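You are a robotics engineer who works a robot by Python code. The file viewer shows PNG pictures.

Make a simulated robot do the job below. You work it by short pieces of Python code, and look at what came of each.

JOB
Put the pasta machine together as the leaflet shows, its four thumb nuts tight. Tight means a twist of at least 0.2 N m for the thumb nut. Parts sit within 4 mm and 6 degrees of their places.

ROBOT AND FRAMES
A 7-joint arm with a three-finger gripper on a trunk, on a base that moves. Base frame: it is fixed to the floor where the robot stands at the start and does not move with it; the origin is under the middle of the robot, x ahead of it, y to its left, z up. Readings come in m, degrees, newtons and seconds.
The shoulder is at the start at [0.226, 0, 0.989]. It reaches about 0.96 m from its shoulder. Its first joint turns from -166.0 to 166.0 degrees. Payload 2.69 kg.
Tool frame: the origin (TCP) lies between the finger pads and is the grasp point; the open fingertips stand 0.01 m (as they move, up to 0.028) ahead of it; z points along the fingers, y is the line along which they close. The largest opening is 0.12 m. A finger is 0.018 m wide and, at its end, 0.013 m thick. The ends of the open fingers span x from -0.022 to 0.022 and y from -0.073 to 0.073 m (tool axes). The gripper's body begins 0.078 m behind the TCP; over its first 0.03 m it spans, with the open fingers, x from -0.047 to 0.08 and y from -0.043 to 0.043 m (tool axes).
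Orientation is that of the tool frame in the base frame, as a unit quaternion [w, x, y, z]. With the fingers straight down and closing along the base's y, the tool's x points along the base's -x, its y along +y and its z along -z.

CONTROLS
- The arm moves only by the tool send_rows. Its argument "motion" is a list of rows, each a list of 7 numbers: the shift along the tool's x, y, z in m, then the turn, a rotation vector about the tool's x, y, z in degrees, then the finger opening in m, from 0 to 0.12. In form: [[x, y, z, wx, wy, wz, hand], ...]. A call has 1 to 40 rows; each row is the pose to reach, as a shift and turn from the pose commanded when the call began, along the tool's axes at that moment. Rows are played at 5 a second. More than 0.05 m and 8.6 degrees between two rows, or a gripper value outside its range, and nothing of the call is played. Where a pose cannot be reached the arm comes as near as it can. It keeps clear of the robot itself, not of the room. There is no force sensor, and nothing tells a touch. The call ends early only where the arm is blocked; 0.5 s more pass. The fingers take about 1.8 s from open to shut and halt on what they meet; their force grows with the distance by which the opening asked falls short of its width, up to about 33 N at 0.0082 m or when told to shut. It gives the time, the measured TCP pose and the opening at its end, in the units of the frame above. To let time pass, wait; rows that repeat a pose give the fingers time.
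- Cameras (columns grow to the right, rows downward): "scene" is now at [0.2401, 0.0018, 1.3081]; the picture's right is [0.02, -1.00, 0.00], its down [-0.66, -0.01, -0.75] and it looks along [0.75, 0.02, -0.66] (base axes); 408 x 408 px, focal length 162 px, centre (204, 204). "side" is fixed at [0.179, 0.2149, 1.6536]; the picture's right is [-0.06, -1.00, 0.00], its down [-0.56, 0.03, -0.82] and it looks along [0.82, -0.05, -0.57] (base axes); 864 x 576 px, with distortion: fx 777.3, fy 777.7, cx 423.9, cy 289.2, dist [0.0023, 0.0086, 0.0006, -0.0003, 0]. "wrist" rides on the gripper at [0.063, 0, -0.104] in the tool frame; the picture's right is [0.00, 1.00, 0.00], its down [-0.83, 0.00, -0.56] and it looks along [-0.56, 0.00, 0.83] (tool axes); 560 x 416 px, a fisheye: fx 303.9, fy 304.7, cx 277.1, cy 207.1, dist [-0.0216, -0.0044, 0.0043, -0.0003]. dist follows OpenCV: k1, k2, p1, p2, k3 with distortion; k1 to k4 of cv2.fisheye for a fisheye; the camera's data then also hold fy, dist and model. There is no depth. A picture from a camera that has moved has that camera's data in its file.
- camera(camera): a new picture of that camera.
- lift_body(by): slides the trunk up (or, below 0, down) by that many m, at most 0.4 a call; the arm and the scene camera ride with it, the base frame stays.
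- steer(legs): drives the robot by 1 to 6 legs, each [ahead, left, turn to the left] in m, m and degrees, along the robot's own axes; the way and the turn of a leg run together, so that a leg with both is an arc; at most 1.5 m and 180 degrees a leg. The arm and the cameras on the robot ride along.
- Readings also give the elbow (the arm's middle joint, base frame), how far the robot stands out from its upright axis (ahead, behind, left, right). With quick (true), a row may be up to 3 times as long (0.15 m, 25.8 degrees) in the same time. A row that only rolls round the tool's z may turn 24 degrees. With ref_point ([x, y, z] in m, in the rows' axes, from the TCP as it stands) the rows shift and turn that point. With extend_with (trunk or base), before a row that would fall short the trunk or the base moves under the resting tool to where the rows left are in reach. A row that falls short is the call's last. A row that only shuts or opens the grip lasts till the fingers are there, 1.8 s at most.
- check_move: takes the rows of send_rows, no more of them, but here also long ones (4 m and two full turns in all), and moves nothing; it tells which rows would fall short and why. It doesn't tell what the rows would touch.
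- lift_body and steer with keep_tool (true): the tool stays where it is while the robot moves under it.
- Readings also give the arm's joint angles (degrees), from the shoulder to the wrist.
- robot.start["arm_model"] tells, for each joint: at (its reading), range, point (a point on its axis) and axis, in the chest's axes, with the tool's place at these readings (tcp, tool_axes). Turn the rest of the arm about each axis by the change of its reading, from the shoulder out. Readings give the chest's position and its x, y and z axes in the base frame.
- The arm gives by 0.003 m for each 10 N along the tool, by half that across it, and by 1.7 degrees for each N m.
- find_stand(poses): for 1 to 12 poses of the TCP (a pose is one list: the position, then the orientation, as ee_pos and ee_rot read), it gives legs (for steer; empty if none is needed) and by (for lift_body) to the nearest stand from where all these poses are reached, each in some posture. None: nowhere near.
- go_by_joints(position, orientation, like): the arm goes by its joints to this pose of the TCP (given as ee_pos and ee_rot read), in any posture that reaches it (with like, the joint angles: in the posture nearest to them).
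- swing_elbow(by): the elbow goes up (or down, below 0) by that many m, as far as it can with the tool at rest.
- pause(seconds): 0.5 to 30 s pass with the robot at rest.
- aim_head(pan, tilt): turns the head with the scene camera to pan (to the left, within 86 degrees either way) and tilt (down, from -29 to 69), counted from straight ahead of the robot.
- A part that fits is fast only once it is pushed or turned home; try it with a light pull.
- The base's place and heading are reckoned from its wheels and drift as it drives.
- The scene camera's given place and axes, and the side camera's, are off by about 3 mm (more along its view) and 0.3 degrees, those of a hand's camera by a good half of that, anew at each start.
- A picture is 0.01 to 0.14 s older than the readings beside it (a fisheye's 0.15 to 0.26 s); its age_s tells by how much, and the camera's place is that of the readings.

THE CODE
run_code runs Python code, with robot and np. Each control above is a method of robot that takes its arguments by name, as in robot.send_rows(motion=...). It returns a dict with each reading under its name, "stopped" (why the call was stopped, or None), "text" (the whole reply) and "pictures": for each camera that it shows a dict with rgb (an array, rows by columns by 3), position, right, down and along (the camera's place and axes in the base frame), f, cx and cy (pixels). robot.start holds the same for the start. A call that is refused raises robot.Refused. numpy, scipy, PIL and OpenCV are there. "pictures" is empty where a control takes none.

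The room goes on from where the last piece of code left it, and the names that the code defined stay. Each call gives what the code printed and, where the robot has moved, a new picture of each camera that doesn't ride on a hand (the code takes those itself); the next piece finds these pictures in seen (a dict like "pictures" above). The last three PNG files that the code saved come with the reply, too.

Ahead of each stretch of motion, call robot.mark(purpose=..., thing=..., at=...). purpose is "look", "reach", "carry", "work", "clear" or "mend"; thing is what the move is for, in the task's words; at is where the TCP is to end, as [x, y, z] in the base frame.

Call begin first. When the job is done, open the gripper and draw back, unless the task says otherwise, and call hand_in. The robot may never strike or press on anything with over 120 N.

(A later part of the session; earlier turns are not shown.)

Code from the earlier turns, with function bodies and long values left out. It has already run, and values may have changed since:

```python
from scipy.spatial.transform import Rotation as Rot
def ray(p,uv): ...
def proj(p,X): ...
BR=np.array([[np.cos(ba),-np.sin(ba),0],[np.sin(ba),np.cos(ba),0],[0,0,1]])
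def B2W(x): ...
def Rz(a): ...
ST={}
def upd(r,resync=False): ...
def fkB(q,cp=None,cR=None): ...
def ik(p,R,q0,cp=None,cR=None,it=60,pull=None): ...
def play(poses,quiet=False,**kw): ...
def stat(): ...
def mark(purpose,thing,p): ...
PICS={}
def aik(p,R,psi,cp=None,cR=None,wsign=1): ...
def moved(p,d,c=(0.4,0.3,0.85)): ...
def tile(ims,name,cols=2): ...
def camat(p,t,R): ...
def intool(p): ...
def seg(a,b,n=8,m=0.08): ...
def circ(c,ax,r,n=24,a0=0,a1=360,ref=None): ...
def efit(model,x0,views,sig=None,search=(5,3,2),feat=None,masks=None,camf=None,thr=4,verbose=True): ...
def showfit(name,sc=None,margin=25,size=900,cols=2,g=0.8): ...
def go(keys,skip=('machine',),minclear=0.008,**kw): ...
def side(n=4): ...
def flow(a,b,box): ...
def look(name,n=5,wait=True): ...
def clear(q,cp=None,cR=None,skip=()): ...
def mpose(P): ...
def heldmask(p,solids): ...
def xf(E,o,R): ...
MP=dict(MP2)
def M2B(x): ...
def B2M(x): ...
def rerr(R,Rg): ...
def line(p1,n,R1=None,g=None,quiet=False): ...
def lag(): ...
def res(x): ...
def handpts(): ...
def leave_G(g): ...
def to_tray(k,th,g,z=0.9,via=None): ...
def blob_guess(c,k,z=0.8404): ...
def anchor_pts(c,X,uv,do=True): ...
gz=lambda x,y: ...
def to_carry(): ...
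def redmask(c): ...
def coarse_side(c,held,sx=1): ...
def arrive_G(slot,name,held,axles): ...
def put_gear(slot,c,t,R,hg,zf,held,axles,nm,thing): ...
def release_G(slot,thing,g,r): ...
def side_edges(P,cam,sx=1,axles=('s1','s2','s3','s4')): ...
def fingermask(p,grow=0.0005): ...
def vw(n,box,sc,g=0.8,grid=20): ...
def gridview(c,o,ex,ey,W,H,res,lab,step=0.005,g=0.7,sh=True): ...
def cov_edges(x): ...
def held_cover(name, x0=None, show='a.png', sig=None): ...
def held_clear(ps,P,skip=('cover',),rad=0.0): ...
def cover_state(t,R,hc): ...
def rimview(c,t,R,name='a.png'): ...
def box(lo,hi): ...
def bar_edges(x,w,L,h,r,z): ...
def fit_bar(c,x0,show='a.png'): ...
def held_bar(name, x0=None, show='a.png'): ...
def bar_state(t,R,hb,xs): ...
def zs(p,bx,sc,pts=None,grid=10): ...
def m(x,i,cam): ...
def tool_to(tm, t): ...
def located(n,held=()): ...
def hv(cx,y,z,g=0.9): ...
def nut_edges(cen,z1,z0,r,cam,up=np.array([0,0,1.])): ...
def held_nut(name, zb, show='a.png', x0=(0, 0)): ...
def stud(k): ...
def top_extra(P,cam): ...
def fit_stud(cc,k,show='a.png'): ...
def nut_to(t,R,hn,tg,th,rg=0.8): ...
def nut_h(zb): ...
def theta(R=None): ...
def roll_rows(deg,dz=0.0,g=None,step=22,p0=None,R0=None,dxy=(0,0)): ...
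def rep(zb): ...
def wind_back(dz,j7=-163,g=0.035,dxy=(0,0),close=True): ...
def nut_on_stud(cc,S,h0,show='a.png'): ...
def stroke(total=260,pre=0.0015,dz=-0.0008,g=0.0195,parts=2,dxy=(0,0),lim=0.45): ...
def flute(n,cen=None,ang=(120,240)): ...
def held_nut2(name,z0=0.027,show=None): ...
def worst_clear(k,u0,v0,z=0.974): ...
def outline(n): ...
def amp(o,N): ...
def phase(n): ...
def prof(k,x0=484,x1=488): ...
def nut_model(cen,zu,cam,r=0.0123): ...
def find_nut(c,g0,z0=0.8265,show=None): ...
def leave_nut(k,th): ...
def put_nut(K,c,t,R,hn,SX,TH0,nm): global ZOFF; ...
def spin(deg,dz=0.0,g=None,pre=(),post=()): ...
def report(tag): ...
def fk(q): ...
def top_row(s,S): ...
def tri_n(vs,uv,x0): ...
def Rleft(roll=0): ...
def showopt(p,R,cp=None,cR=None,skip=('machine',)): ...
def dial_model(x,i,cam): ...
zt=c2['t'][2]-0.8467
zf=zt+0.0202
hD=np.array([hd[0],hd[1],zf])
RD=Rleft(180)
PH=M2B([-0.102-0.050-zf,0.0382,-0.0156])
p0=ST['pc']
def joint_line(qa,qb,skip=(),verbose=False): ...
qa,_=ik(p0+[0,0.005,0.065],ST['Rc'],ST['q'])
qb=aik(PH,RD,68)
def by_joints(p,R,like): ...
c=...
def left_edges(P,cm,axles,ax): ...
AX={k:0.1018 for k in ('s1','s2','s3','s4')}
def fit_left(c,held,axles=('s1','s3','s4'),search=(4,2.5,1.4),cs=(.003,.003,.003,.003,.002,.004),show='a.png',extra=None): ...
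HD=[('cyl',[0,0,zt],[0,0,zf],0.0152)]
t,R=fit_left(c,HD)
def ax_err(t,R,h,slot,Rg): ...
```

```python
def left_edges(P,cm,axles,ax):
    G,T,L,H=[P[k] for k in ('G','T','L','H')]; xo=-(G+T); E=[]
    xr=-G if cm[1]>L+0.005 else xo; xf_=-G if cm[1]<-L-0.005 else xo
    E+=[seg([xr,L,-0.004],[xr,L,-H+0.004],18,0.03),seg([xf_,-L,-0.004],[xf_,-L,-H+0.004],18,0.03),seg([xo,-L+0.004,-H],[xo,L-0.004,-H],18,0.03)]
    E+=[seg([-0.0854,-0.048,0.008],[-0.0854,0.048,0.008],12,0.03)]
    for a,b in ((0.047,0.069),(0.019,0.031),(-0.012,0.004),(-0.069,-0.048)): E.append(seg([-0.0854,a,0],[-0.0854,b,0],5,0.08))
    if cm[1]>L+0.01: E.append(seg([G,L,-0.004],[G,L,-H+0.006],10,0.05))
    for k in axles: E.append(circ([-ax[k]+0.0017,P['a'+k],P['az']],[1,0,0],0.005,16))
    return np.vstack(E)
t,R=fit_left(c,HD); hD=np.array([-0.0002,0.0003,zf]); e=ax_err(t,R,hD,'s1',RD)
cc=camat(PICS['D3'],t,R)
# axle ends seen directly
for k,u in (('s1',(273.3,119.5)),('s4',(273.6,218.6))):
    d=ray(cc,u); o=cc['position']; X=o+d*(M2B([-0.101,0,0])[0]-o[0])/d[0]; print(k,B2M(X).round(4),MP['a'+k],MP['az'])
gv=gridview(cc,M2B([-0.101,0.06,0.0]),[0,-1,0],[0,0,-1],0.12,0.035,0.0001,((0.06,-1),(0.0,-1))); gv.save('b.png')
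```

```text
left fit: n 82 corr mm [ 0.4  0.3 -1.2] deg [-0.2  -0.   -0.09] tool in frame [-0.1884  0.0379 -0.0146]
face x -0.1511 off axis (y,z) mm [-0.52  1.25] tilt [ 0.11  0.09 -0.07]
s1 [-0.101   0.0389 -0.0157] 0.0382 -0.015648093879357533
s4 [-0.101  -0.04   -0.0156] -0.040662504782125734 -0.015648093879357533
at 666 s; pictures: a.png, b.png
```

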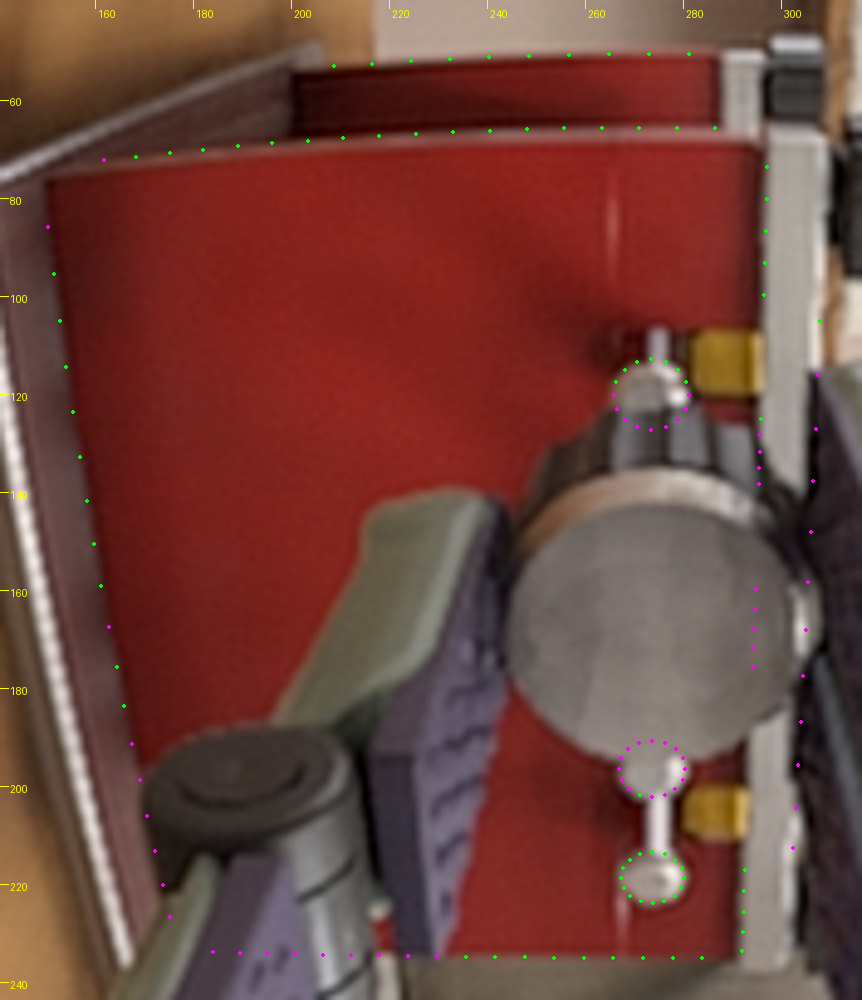

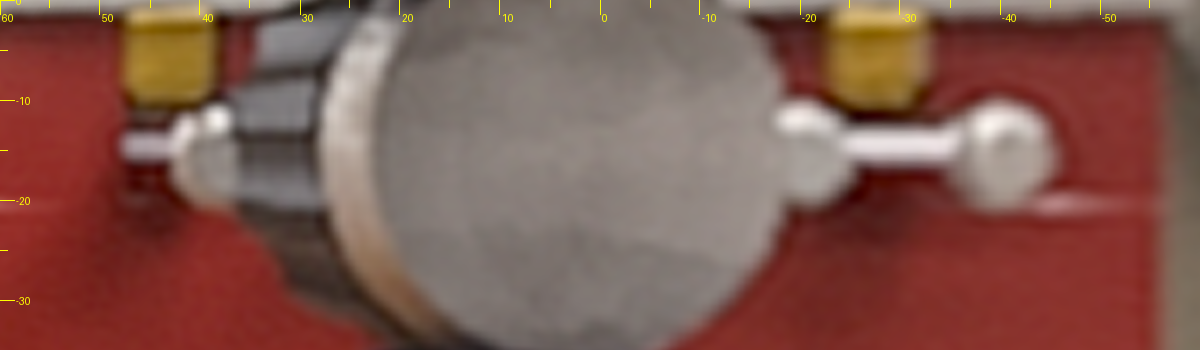

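```python
e=ax_err(t,R,hD,'s1',RD)
p1=ST['pc']+np.array([-0.106,0,0])-e
go([(p1+[-0.012,0,0],None,None),(p1,None,None,0.6)],v=0.016,blend=1.0,skip=())
c=look('D4'); t,R=fit_left(c,HD,axles=('s4',),cs=(.002,.002,.002,.003,.002,.004)); e=ax_err(t,R,hD,'s1',RD)
```

```text
face x -0.1511 off axis (y,z) mm [-0.52  1.25] tilt [ 0.11  0.09 -0.07]
rows 6 clear (0.025, 'hand-wgrip', 2) | t 667.8 p [0.6939 0.4279 0.9201] err mm [0.3 0.2 2.8] deg [0.22 0.05 0.04] w 0.0286 q [-55.9  92.2 109.7  83.3 -13.7  65.9  21.3] elbow [0.34  0.103 1.037] chest z 1.035
D4 tool [0.6935 0.4277 0.9192] vs cmd mm [-0.  -0.1  1.9] deg [ 0.23  0.1  -0.01] w 0.0286
left fit: n 70 corr mm [-0.3  0.3 -0.6] deg [-0.09 -0.01 -0.23] tool in frame [-0.1444  0.039  -0.0155]
face x -0.1072 off axis (y,z) mm [0.42 0.42] tilt [ 0.14  0.09 -0.22]
at 668 s; pictures: scene, side, a.png
```

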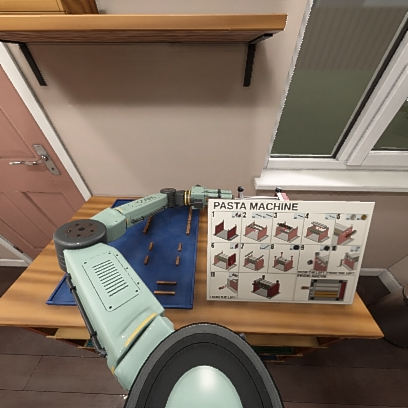

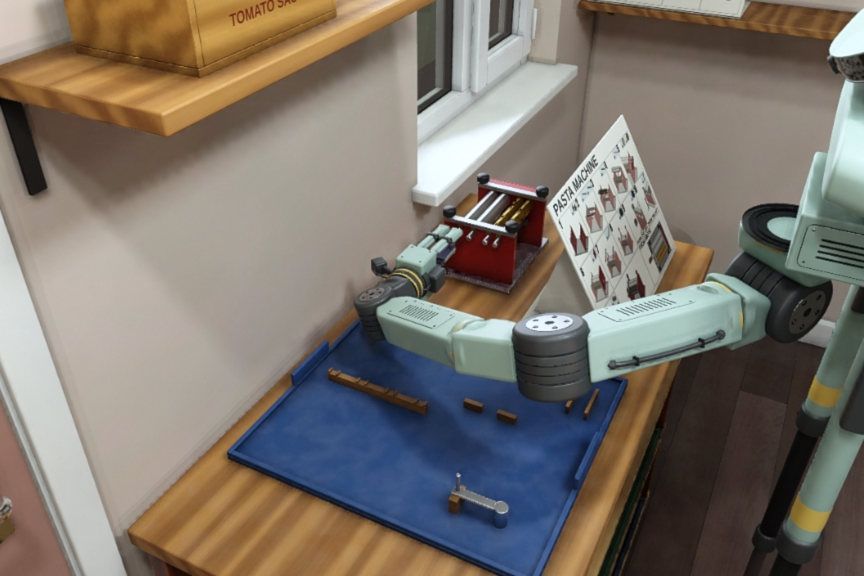

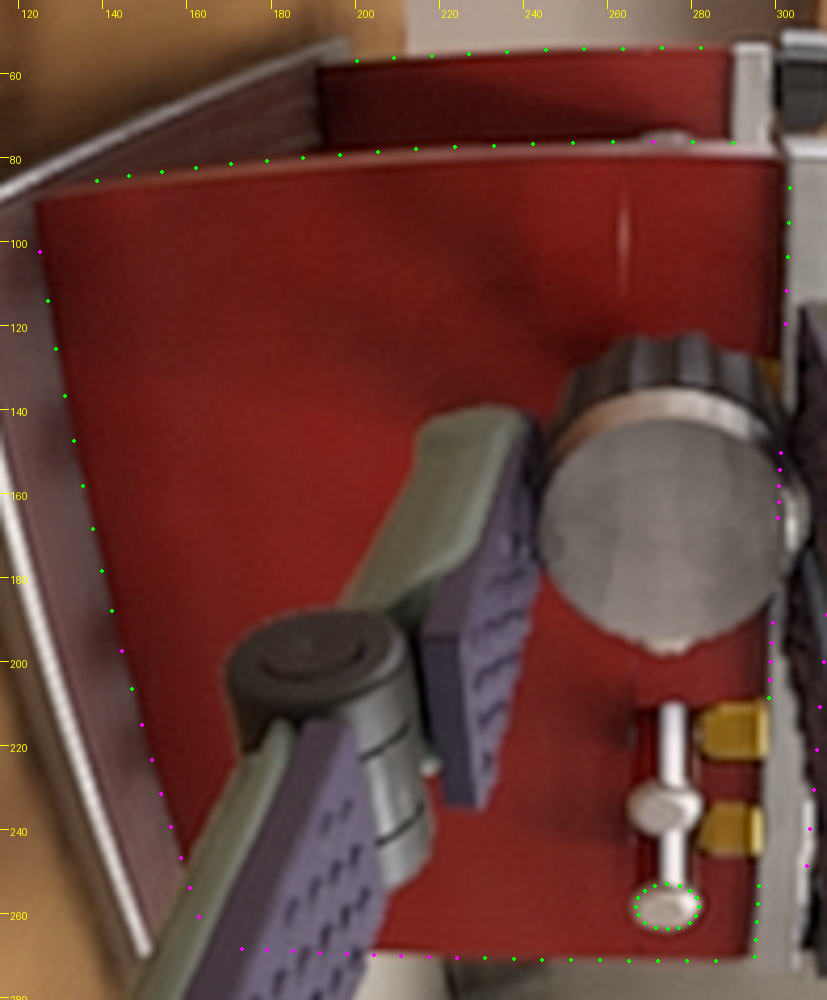

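```python
mark('work','dial',M2B([-0.0843-zf,0.0382,-0.0156]))
XOFF=t[0]-c['t'][0]
def face_x(zf): return ST['p'][0]+XOFF+zf-MP['u']
p1=ST['pc']+np.array([0,-e[1]*0.7,-e[2]]); d1=-0.0965-e[0]; l0=lag()[0]
play([(p1+[f*d1,0,0],ST['Rc'],0.0) for f in (0.15,0.45,0.75,1)]); print('face',face_x(zf),'lag',lag()*1000)
if l0-lag()[0]>0.0022: print('RESISTS')
else:
    line(p1+[-0.0835-e[0],0,0],4); print('face',face_x(zf),'lag',lag()*1000)
c=look('D5'); t5,R5=fit_left(c,HD,axles=('s3','s4'),cs=(.002,.002,.002,.003,.002,.004)); e5=ax_err(t5,R5,hD,'s1',RD)
```

```text
t 669.2 p [0.7011 0.428  0.92  ] err mm [-3.1  0.6  3.1] deg [0.22 0.05 0.18] w 0.0286 q [-55.4  91.9 109.5  83.8 -13.6  64.7  21.4] elbow [0.343 0.109 1.037] chest z 1.035
face -0.09953174140510568 lag [-3.0685  0.5502  3.1356]
RESISTS
D5 tool [0.7016 0.428  0.9186] vs cmd mm [-2.5  0.6  1.7] deg [ 0.22  0.02 -0.02] w 0.0286
left fit: n 74 corr mm [ 0.2  0.4 -1.3] deg [-0.11  0.   -0.26] tool in frame [-0.1358  0.0394 -0.0169]
face x -0.0985 off axis (y,z) mm [ 0.87 -0.93] tilt [ 0.12  0.02 -0.25]
at 670 s; pictures: scene, side, a.png
```

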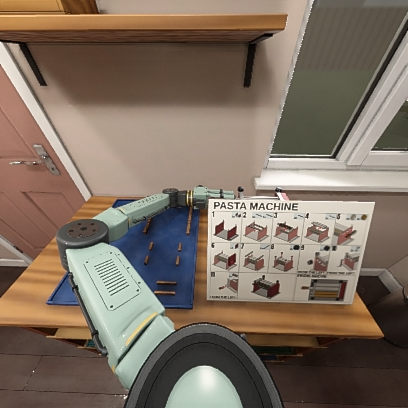

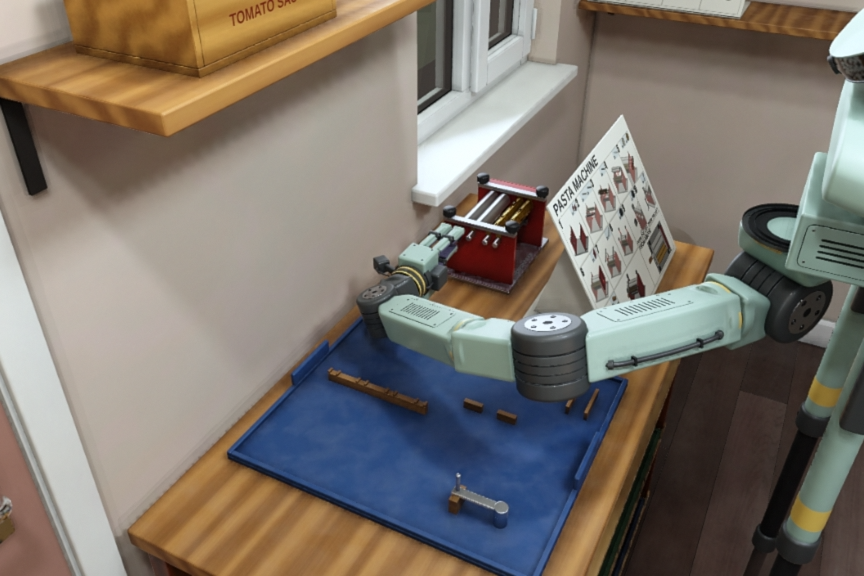

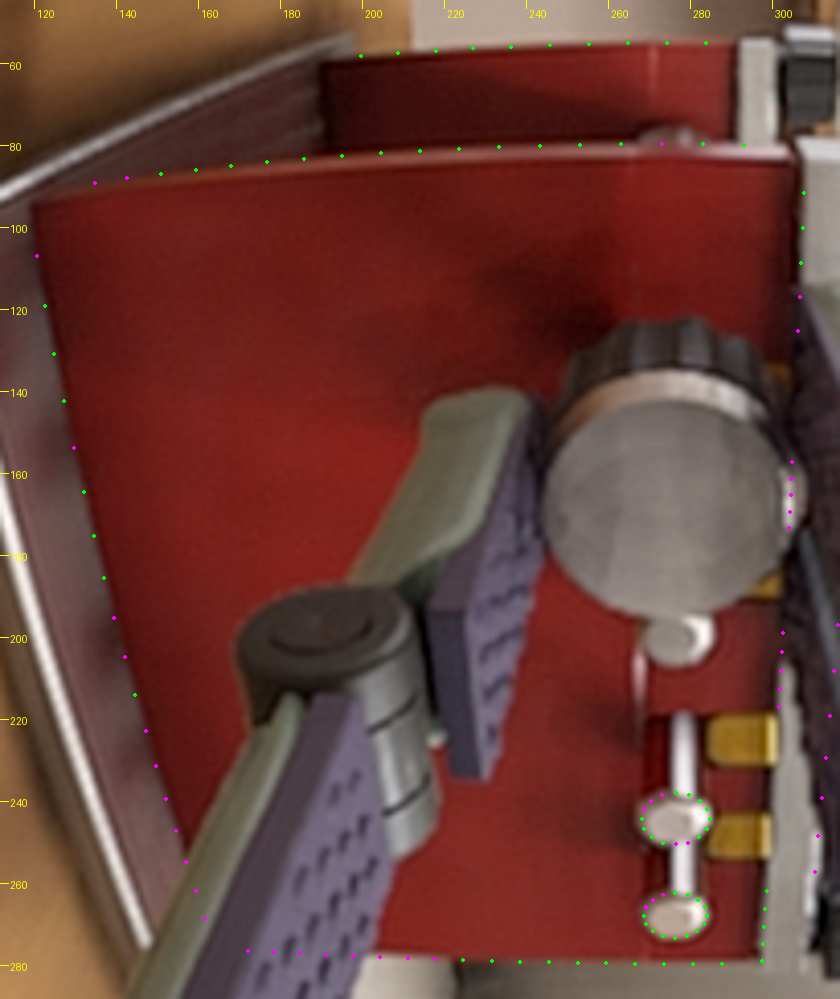

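```python
s=side(5); 
for bx in ((440,255,520,295),(525,182,552,200),(500,218,522,236)):
    try: print(flow(PICS['S_m3'],s,bx))
    except Exception as ex: print(ex)
p1=ST['pc'].copy()
play([(p1+[-0.0003,-0.0002,0.0007],ST['Rc'],0.0),(p1+[0,-0.0004,0.0014],ST['Rc'],0.0)]); print('face',face_x(zf),'lag',lag()*1000)
c=look('D6'); t6,R6=fit_left(c,HD,axles=('s2','s3','s4'),cs=(.002,.002,.002,.003,.002,.004)); e6=ax_err(t6,R6,hD,'s1',RD)
```

```text
'dict' object has no attribute 'astype'
'dict' object has no attribute 'astype'
'dict' object has no attribute 'astype'
t 670.4 p [0.7022 0.4273 0.9207] err mm [-2.   0.2  2.4] deg [0.09 0.14 0.18] w 0.0286 q [-55.5  92.1 109.4  84.  -13.5  64.6  21.2] elbow [0.342 0.106 1.036] chest z 1.035
face -0.09843244357985881 lag [-1.9692  0.2491  2.4356]
D6 tool [0.7017 0.4277 0.92  ] vs cmd mm [-2.5  0.6  1.7] deg [ 0.23  0.15 -0.01] w 0.0286
left fit: n 84 corr mm [ 0.   0.6 -1.5] deg [-0.18  0.03 -0.16] tool in frame [-0.1359  0.0393 -0.0156]
face x -0.0987 off axis (y,z) mm [0.77 0.18] tilt [ 0.05  0.18 -0.15]
at 671 s; pictures: scene, side, a.png
```

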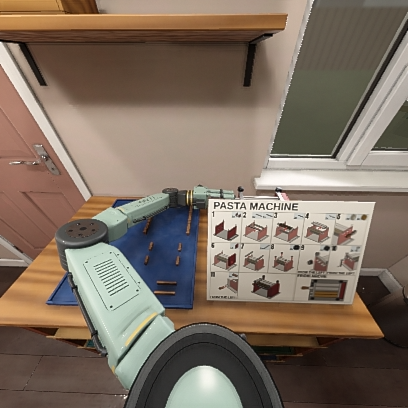

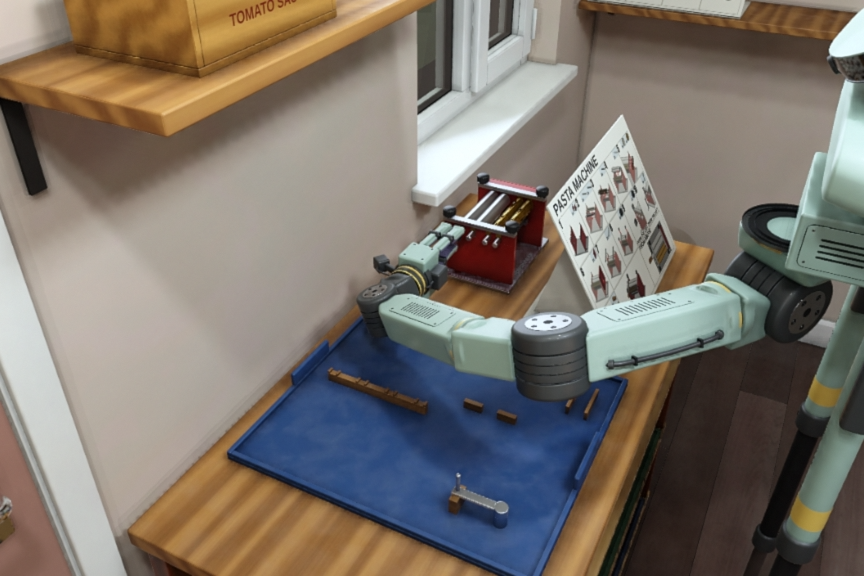

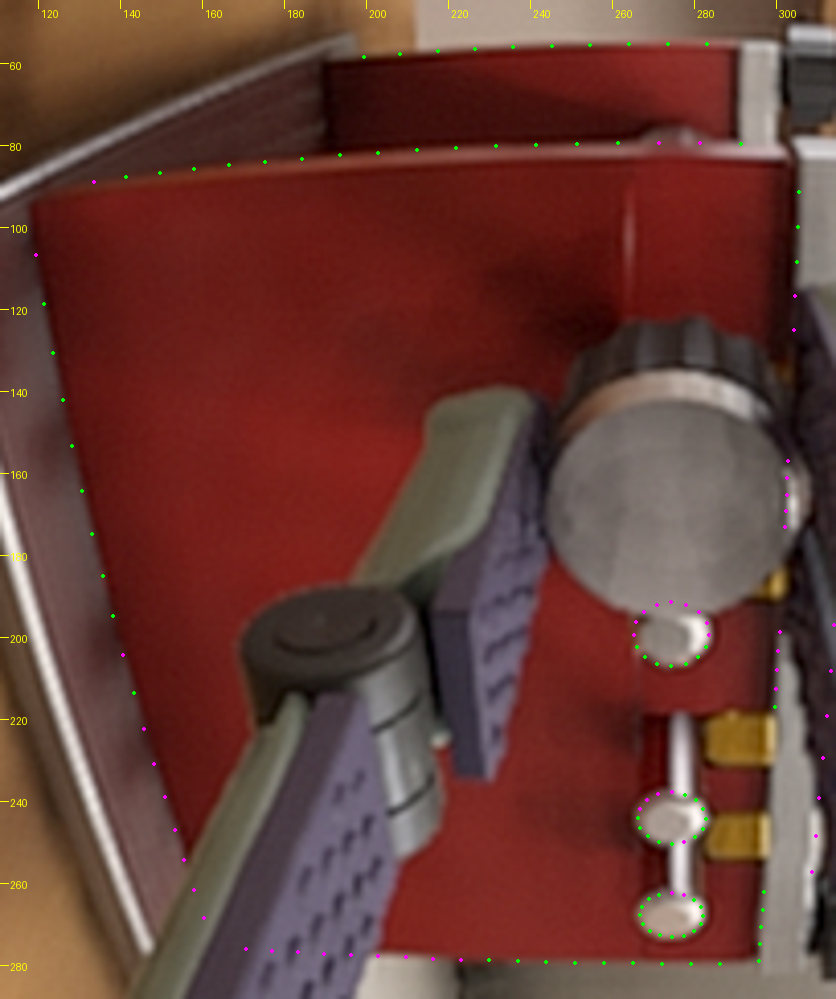

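```python
for bx in ((440,255,520,295),(525,182,552,200),(500,218,522,236)): print(flow(PICS['S_m3']['rgb'],s['rgb'],bx))
p1=ST['pc'].copy()
play([(p1+[0,-0.0006,0],ST['Rc'],0.0),(p1+[0,-0.0012,0],ST['Rc'],0.0)]); print('face',face_x(zf),'lag',lag()*1000)
c=look('D7'); t7,R7=fit_left(c,HD,axles=('s2','s3','s4'),cs=(.002,.002,.002,.003,.002,.004)); e7=ax_err(t7,R7,hD,'s1',RD)
```

```text
[ 0.53 -0.16]
[0.13 0.02]
[-1.25  0.18]
t 671.5 p [0.7031 0.4261 0.9209] err mm [-1.1  0.2  2.6] deg [0.16 0.09 0.11] w 0.0286 q [-55.7  92.1 109.4  84.6 -13.5  64.3  21.3] elbow [0.343 0.105 1.033] chest z 1.035
face -0.09752661983119726 lag [-1.0634  0.2164  2.6356]
D7 tool [0.7031 0.4251 0.9205] vs cmd mm [-1.  -0.7  2.2] deg [ 0.18  0.21 -0.06] w 0.0286
left fit: n 90 corr mm [ 0.6  0.9 -1.6] deg [-0.11  0.01 -0.16] tool in frame [-0.134   0.037  -0.0152]
face x -0.0967 off axis (y,z) mm [-1.57  0.58] tilt [ 0.08  0.22 -0.19]
at 672 s; pictures: scene, side, a.png
```

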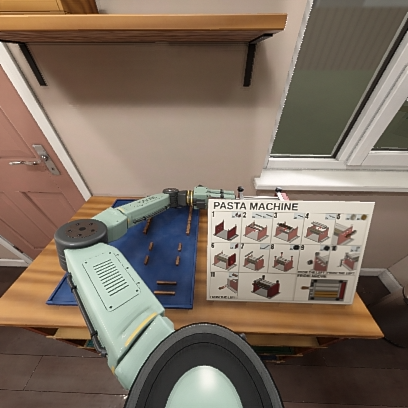

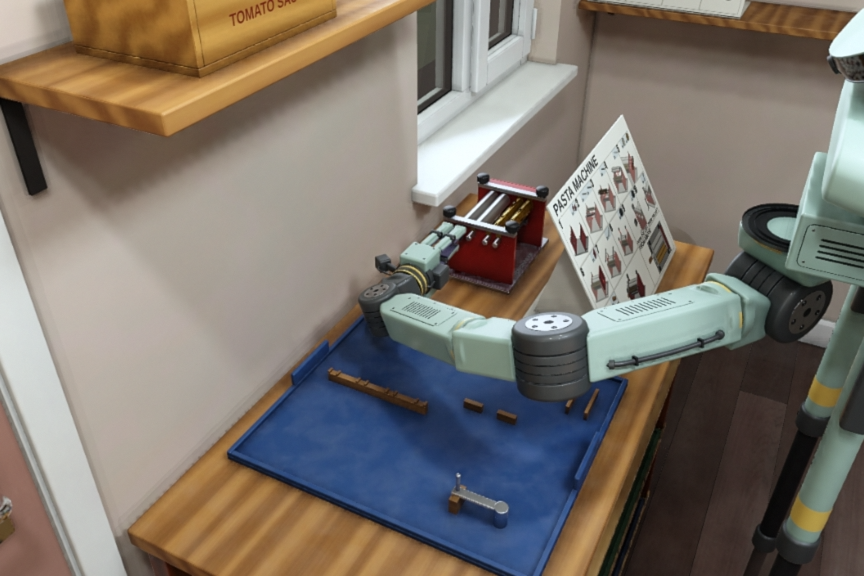

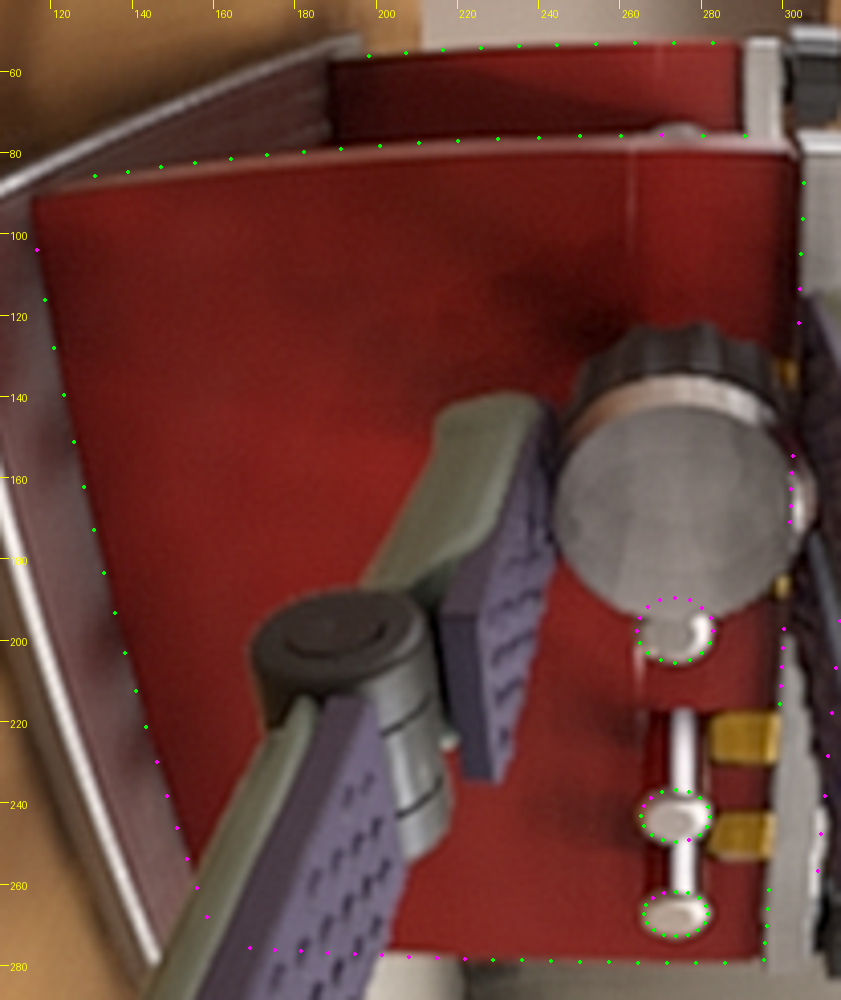

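```python
p1=ST['pc']+[0,0.0005,-0.0002]; XOFF=t7[0]-c['t'][0]
play([(p1+[d,0,0],ST['Rc'],0.0) for d in (0.002,0.005,0.008)]); print('face',face_x(zf),'lag',lag()*1000)
if lag()[0]>-0.004:
    play([(p1+[d,0,0],ST['Rc'],0.0) for d in (0.0105,0.0125)]); print('face',face_x(zf),'lag',lag()*1000)
c=look('D8'); t8,R8=fit_left(c,HD,axles=('s2','s3','s4'),cs=(.002,.002,.002,.003,.002,.004)); e8=ax_err(t8,R8,hD,'s1',RD)
```

```text
t 672.9 p [0.7117 0.4262 0.9211] err mm [-0.4 -0.1  3. ] deg [0.22 0.05 0.04] w 0.0286 q [-54.9  92.8 109.9  85.1 -14.8  63.4  22.1] elbow [0.346 0.111 1.04 ] chest z 1.034
face -0.08805801445465722 lag [-0.4244 -0.1169  3.0356]
t 673.6 p [0.7163 0.4248 0.9212] err mm [-0.4 -1.5  3.1] deg [0.22 0.05 0.04] w 0.0286 q [-54.7  92.6 109.8  85.4 -14.8  62.9  22.2] elbow [0.346 0.112 1.038] chest z 1.034
face -0.08353355412831742 lag [-0.3999 -1.5379  3.1356]
D8 tool [0.7163 0.4253 0.9205] vs cmd mm [-0.4 -1.1  2.4] deg [ 0.22  0.14 -0.02] w 0.0286
left fit: n 96 corr mm [-0.   0.7 -1.4] deg [-0.04  0.04 -0.29] tool in frame [-0.1214  0.037  -0.0151]
face x -0.0841 off axis (y,z) mm [-1.56  0.72] tilt [ 0.18  0.17 -0.28]
at 674 s; pictures: scene, side, a.png
```

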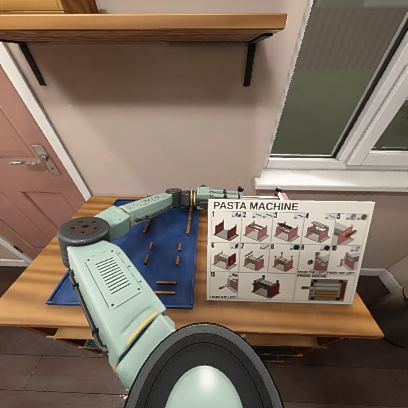

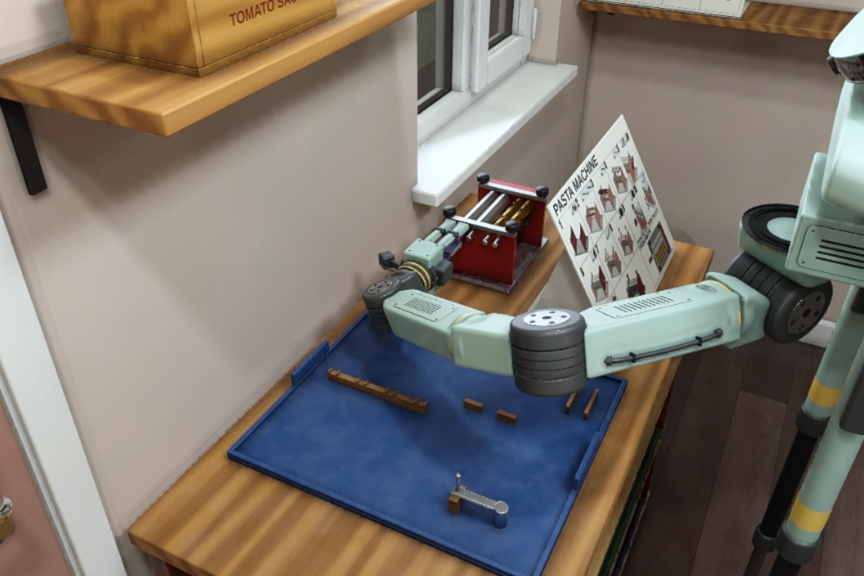

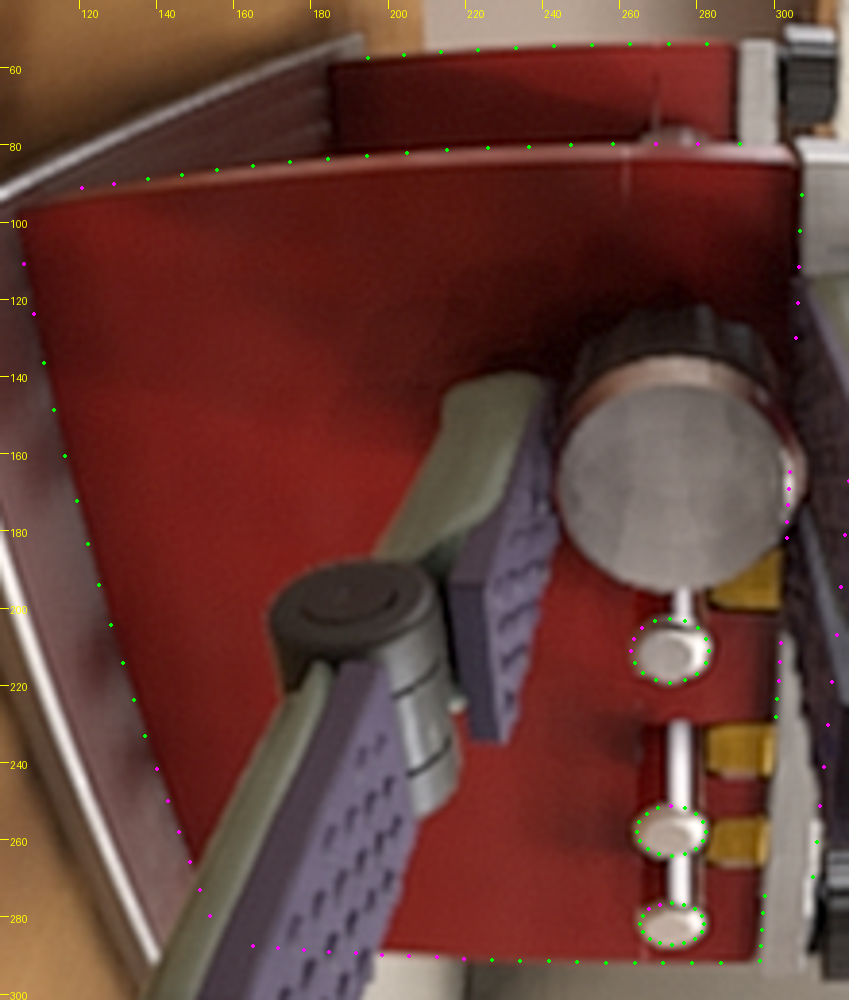

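```python
p1=ST['pc']+[0,-0.0006,0]; XOFF=t8[0]-c['t'][0]
play([(p1+[d,0,0],ST['Rc'],0.0) for d in (0.0018,0.0036,0.005)]); print('face',face_x(zf),'lag',lag()*1000)
c=look('D9'); t9,R9=fit_left(c,HD,axles=('s2','s3','s4'),cs=(.002,.002,.002,.003,.002,.004)); e9=ax_err(t9,R9,hD,'s1',RD)
s=side(5); print(flow(PICS['S_m3']['rgb'],s['rgb'],(525,182,552,200)))
vw(s,(420,180,520,280),9).save('b.png')
```

```text
t 674.9 p [0.7182 0.4257 0.9205] err mm [-3.5 -0.1  2.4] deg [ 0.2   0.16 -0.07] w 0.0286 q [-54.4  92.5 109.7  85.4 -14.7  62.6  22.1] elbow [0.349 0.112 1.036] chest z 1.034
face -0.08219775259012996 lag [-3.4967 -0.0504  2.4356]
D9 tool [0.7184 0.4261 0.9198] vs cmd mm [-3.3  0.4  1.8] deg [ 0.32  0.06 -0.19] w 0.0286
left fit: n 98 corr mm [ 0.7  0.1 -1. ] deg [-0.13  0.04 -0.24] tool in frame [-0.1186  0.0372 -0.0153]
face x -0.0813 off axis (y,z) mm [-1.48  0.55] tilt [ 0.19  0.1  -0.4 ]
[0.18 0.04]
at 675 s; pictures: scene, side, a.png, b.png
```

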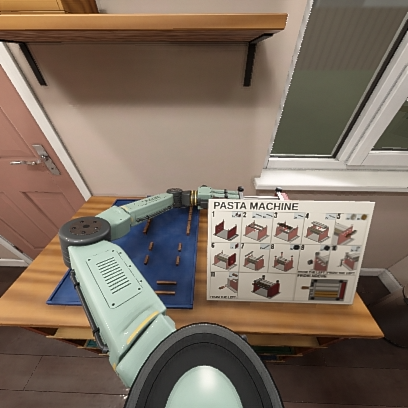

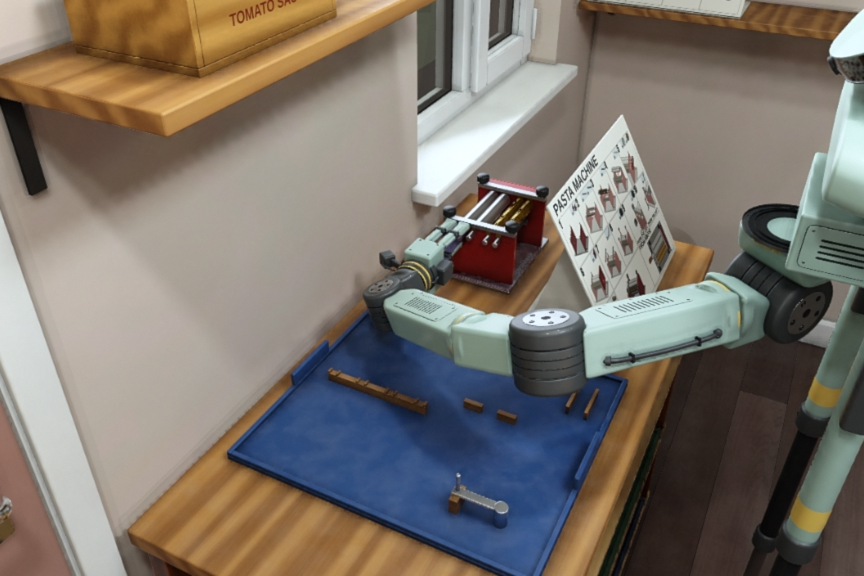

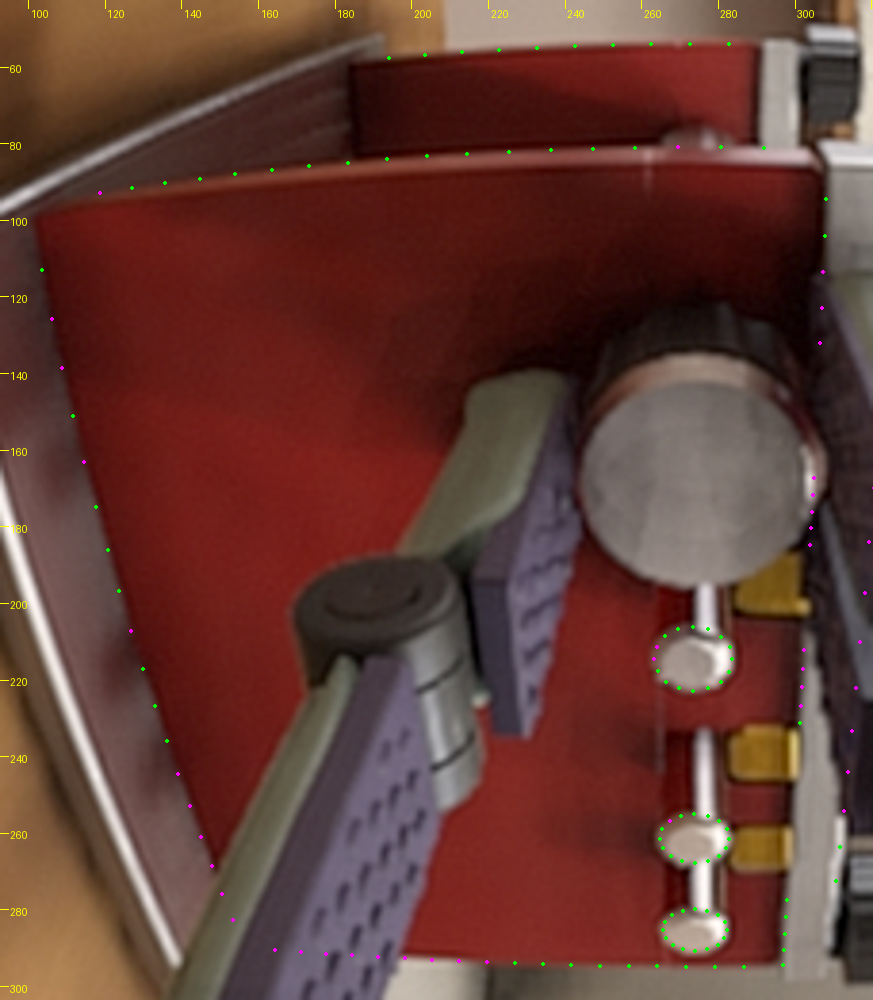

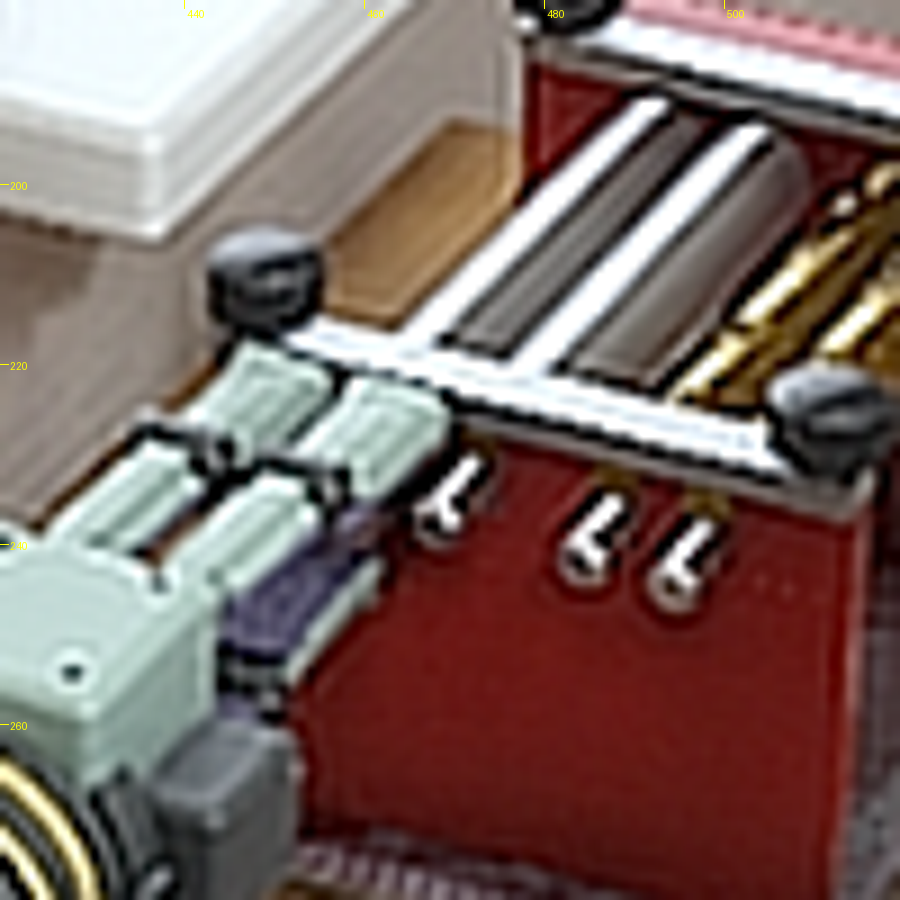

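```python
p1=ST['pc'].copy(); XOFF=t9[0]-c['t'][0]
play([(p1+[-d,0,0],ST['Rc'],0.0) for d in (0.003,0.0055,0.0075)]); print('face',face_x(zf),'lag',lag()*1000)
c=look('D10'); t10,R10=fit_left(c,HD,axles=('s2','s3','s4'),cs=(.002,.002,.002,.003,.002,.004),show=None); e10=ax_err(t10,R10,hD,'s1',RD)
tile([vw('D9',(225,100,325,225),7,g=0.6),vw('D10',(225,100,325,225),7,g=0.6)],'b.png')
```

```text
t 676.4 p [0.7146 0.4257 0.921 ] err mm [ 0.5 -0.   2.9] deg [ 0.09  0.14 -0.18] w 0.0286 q [-54.7  92.5 109.7  85.2 -14.5  63.2  21.9] elbow [0.344 0.112 1.037] chest z 1.034
face -0.08500319973653958 lag [ 0.4692 -0.0434  2.9356]
D10 tool [0.7145 0.4258 0.92  ] vs cmd mm [0.3 0.  1.9] deg [ 0.34  0.24 -0.23] w 0.0286
left fit: n 88 corr mm [ 0.3  0.3 -1.1] deg [-0.2  -0.   -0.19] tool in frame [-0.1229  0.0371 -0.0153]
face x -0.0857 off axis (y,z) mm [-1.58  0.53] tilt [ 0.15  0.24 -0.38]
at 677 s; pictures: scene, side, b.png
```

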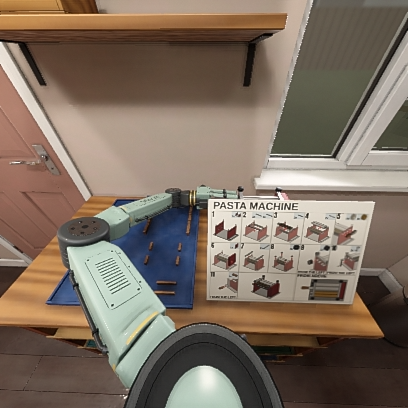

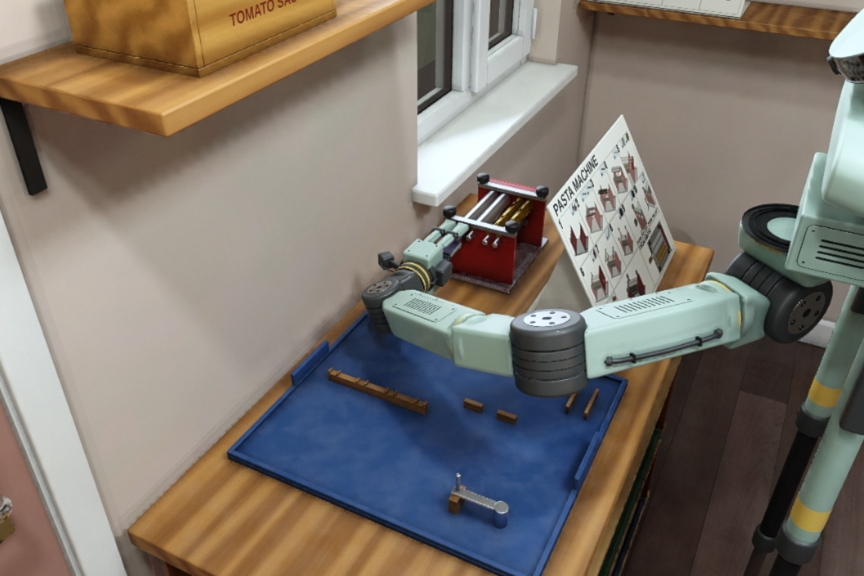

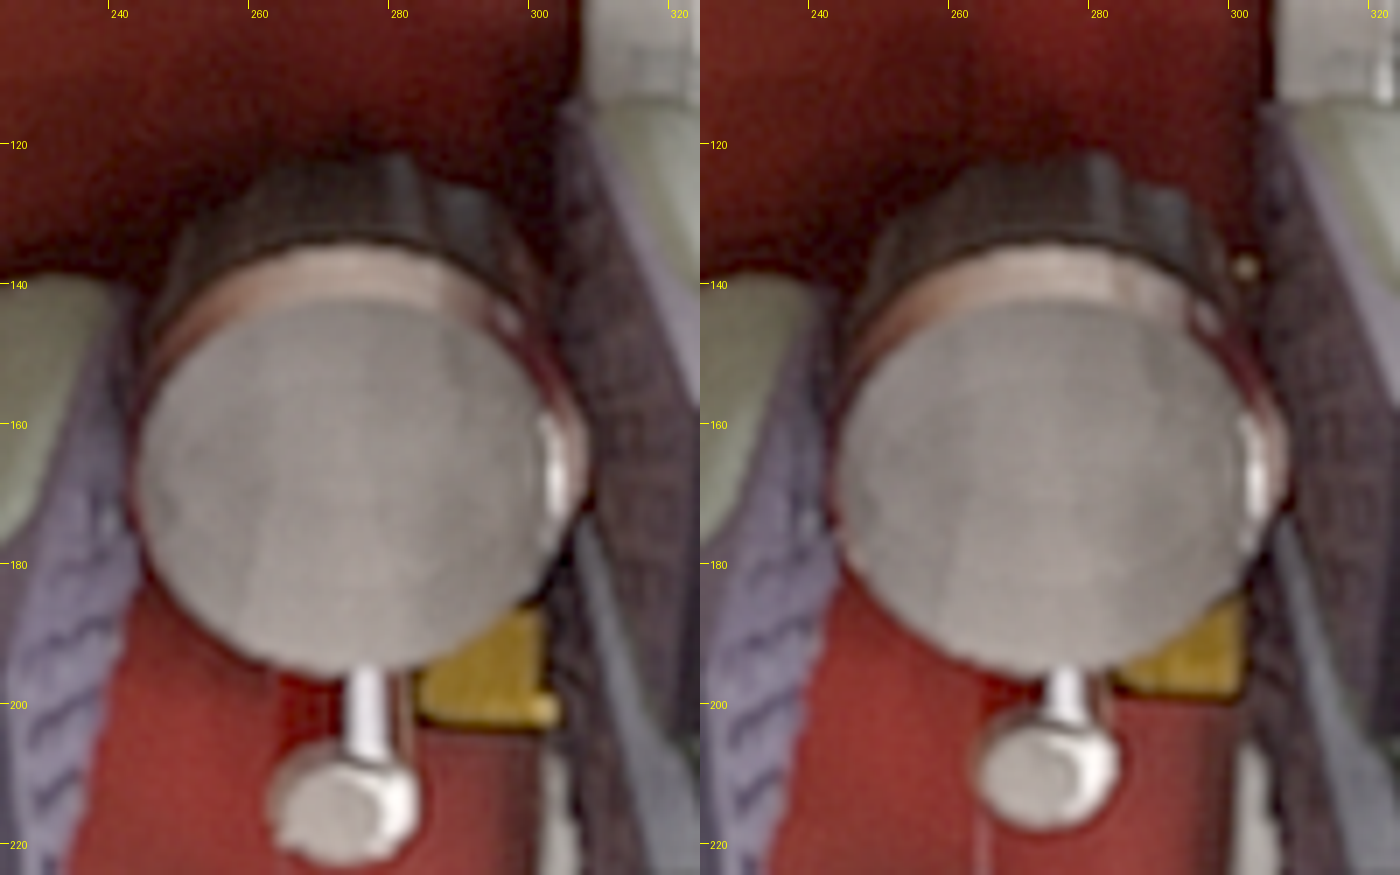

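```python
s9=s; s10=side(8); s0=PICS['S_m3']
for nm,bx in (('s1 far end',(484,186,498,198)),('s2 far end',(497,189,511,201)),('RF nut',(525,182,552,200)),('RR nut',(475,170,492,186))):
    print(nm,'before->pushed',flow(s0['rgb'],s9['rgb'],bx),'pushed->pulled',flow(s9['rgb'],s10['rgb'],bx))
print('px per mm along x at the far end',(proj(s0,M2B([0.074,0.038,-0.004])[None])-proj(s0,M2B([0.073,0.038,-0.004])[None])).round(2))
tile([vw(p,(474,180,514,210),16,grid=5) for p in (s0,s9,s10)],'a.png',2)
tile([vw(n,(240,50,310,100),9,g=0.6) for n in ('D4','D8','D9','D10')],'b.png',2)
```

```text
s1 far end before->pushed [ 0.15 -0.08] pushed->pulled [-0.08 -0.02]
s2 far end before->pushed [-0.    0.08] pushed->pulled [ 0.01 -0.01]
RF nut before->pushed [0.18 0.04] pushed->pulled [-0.05  0.  ]
RR nut before->pushed [0.03 0.03] pushed->pulled [0.03 0.02]
px per mm along x at the far end [[ 0.2 -0.2]]
at 677 s; pictures: a.png, b.png
```

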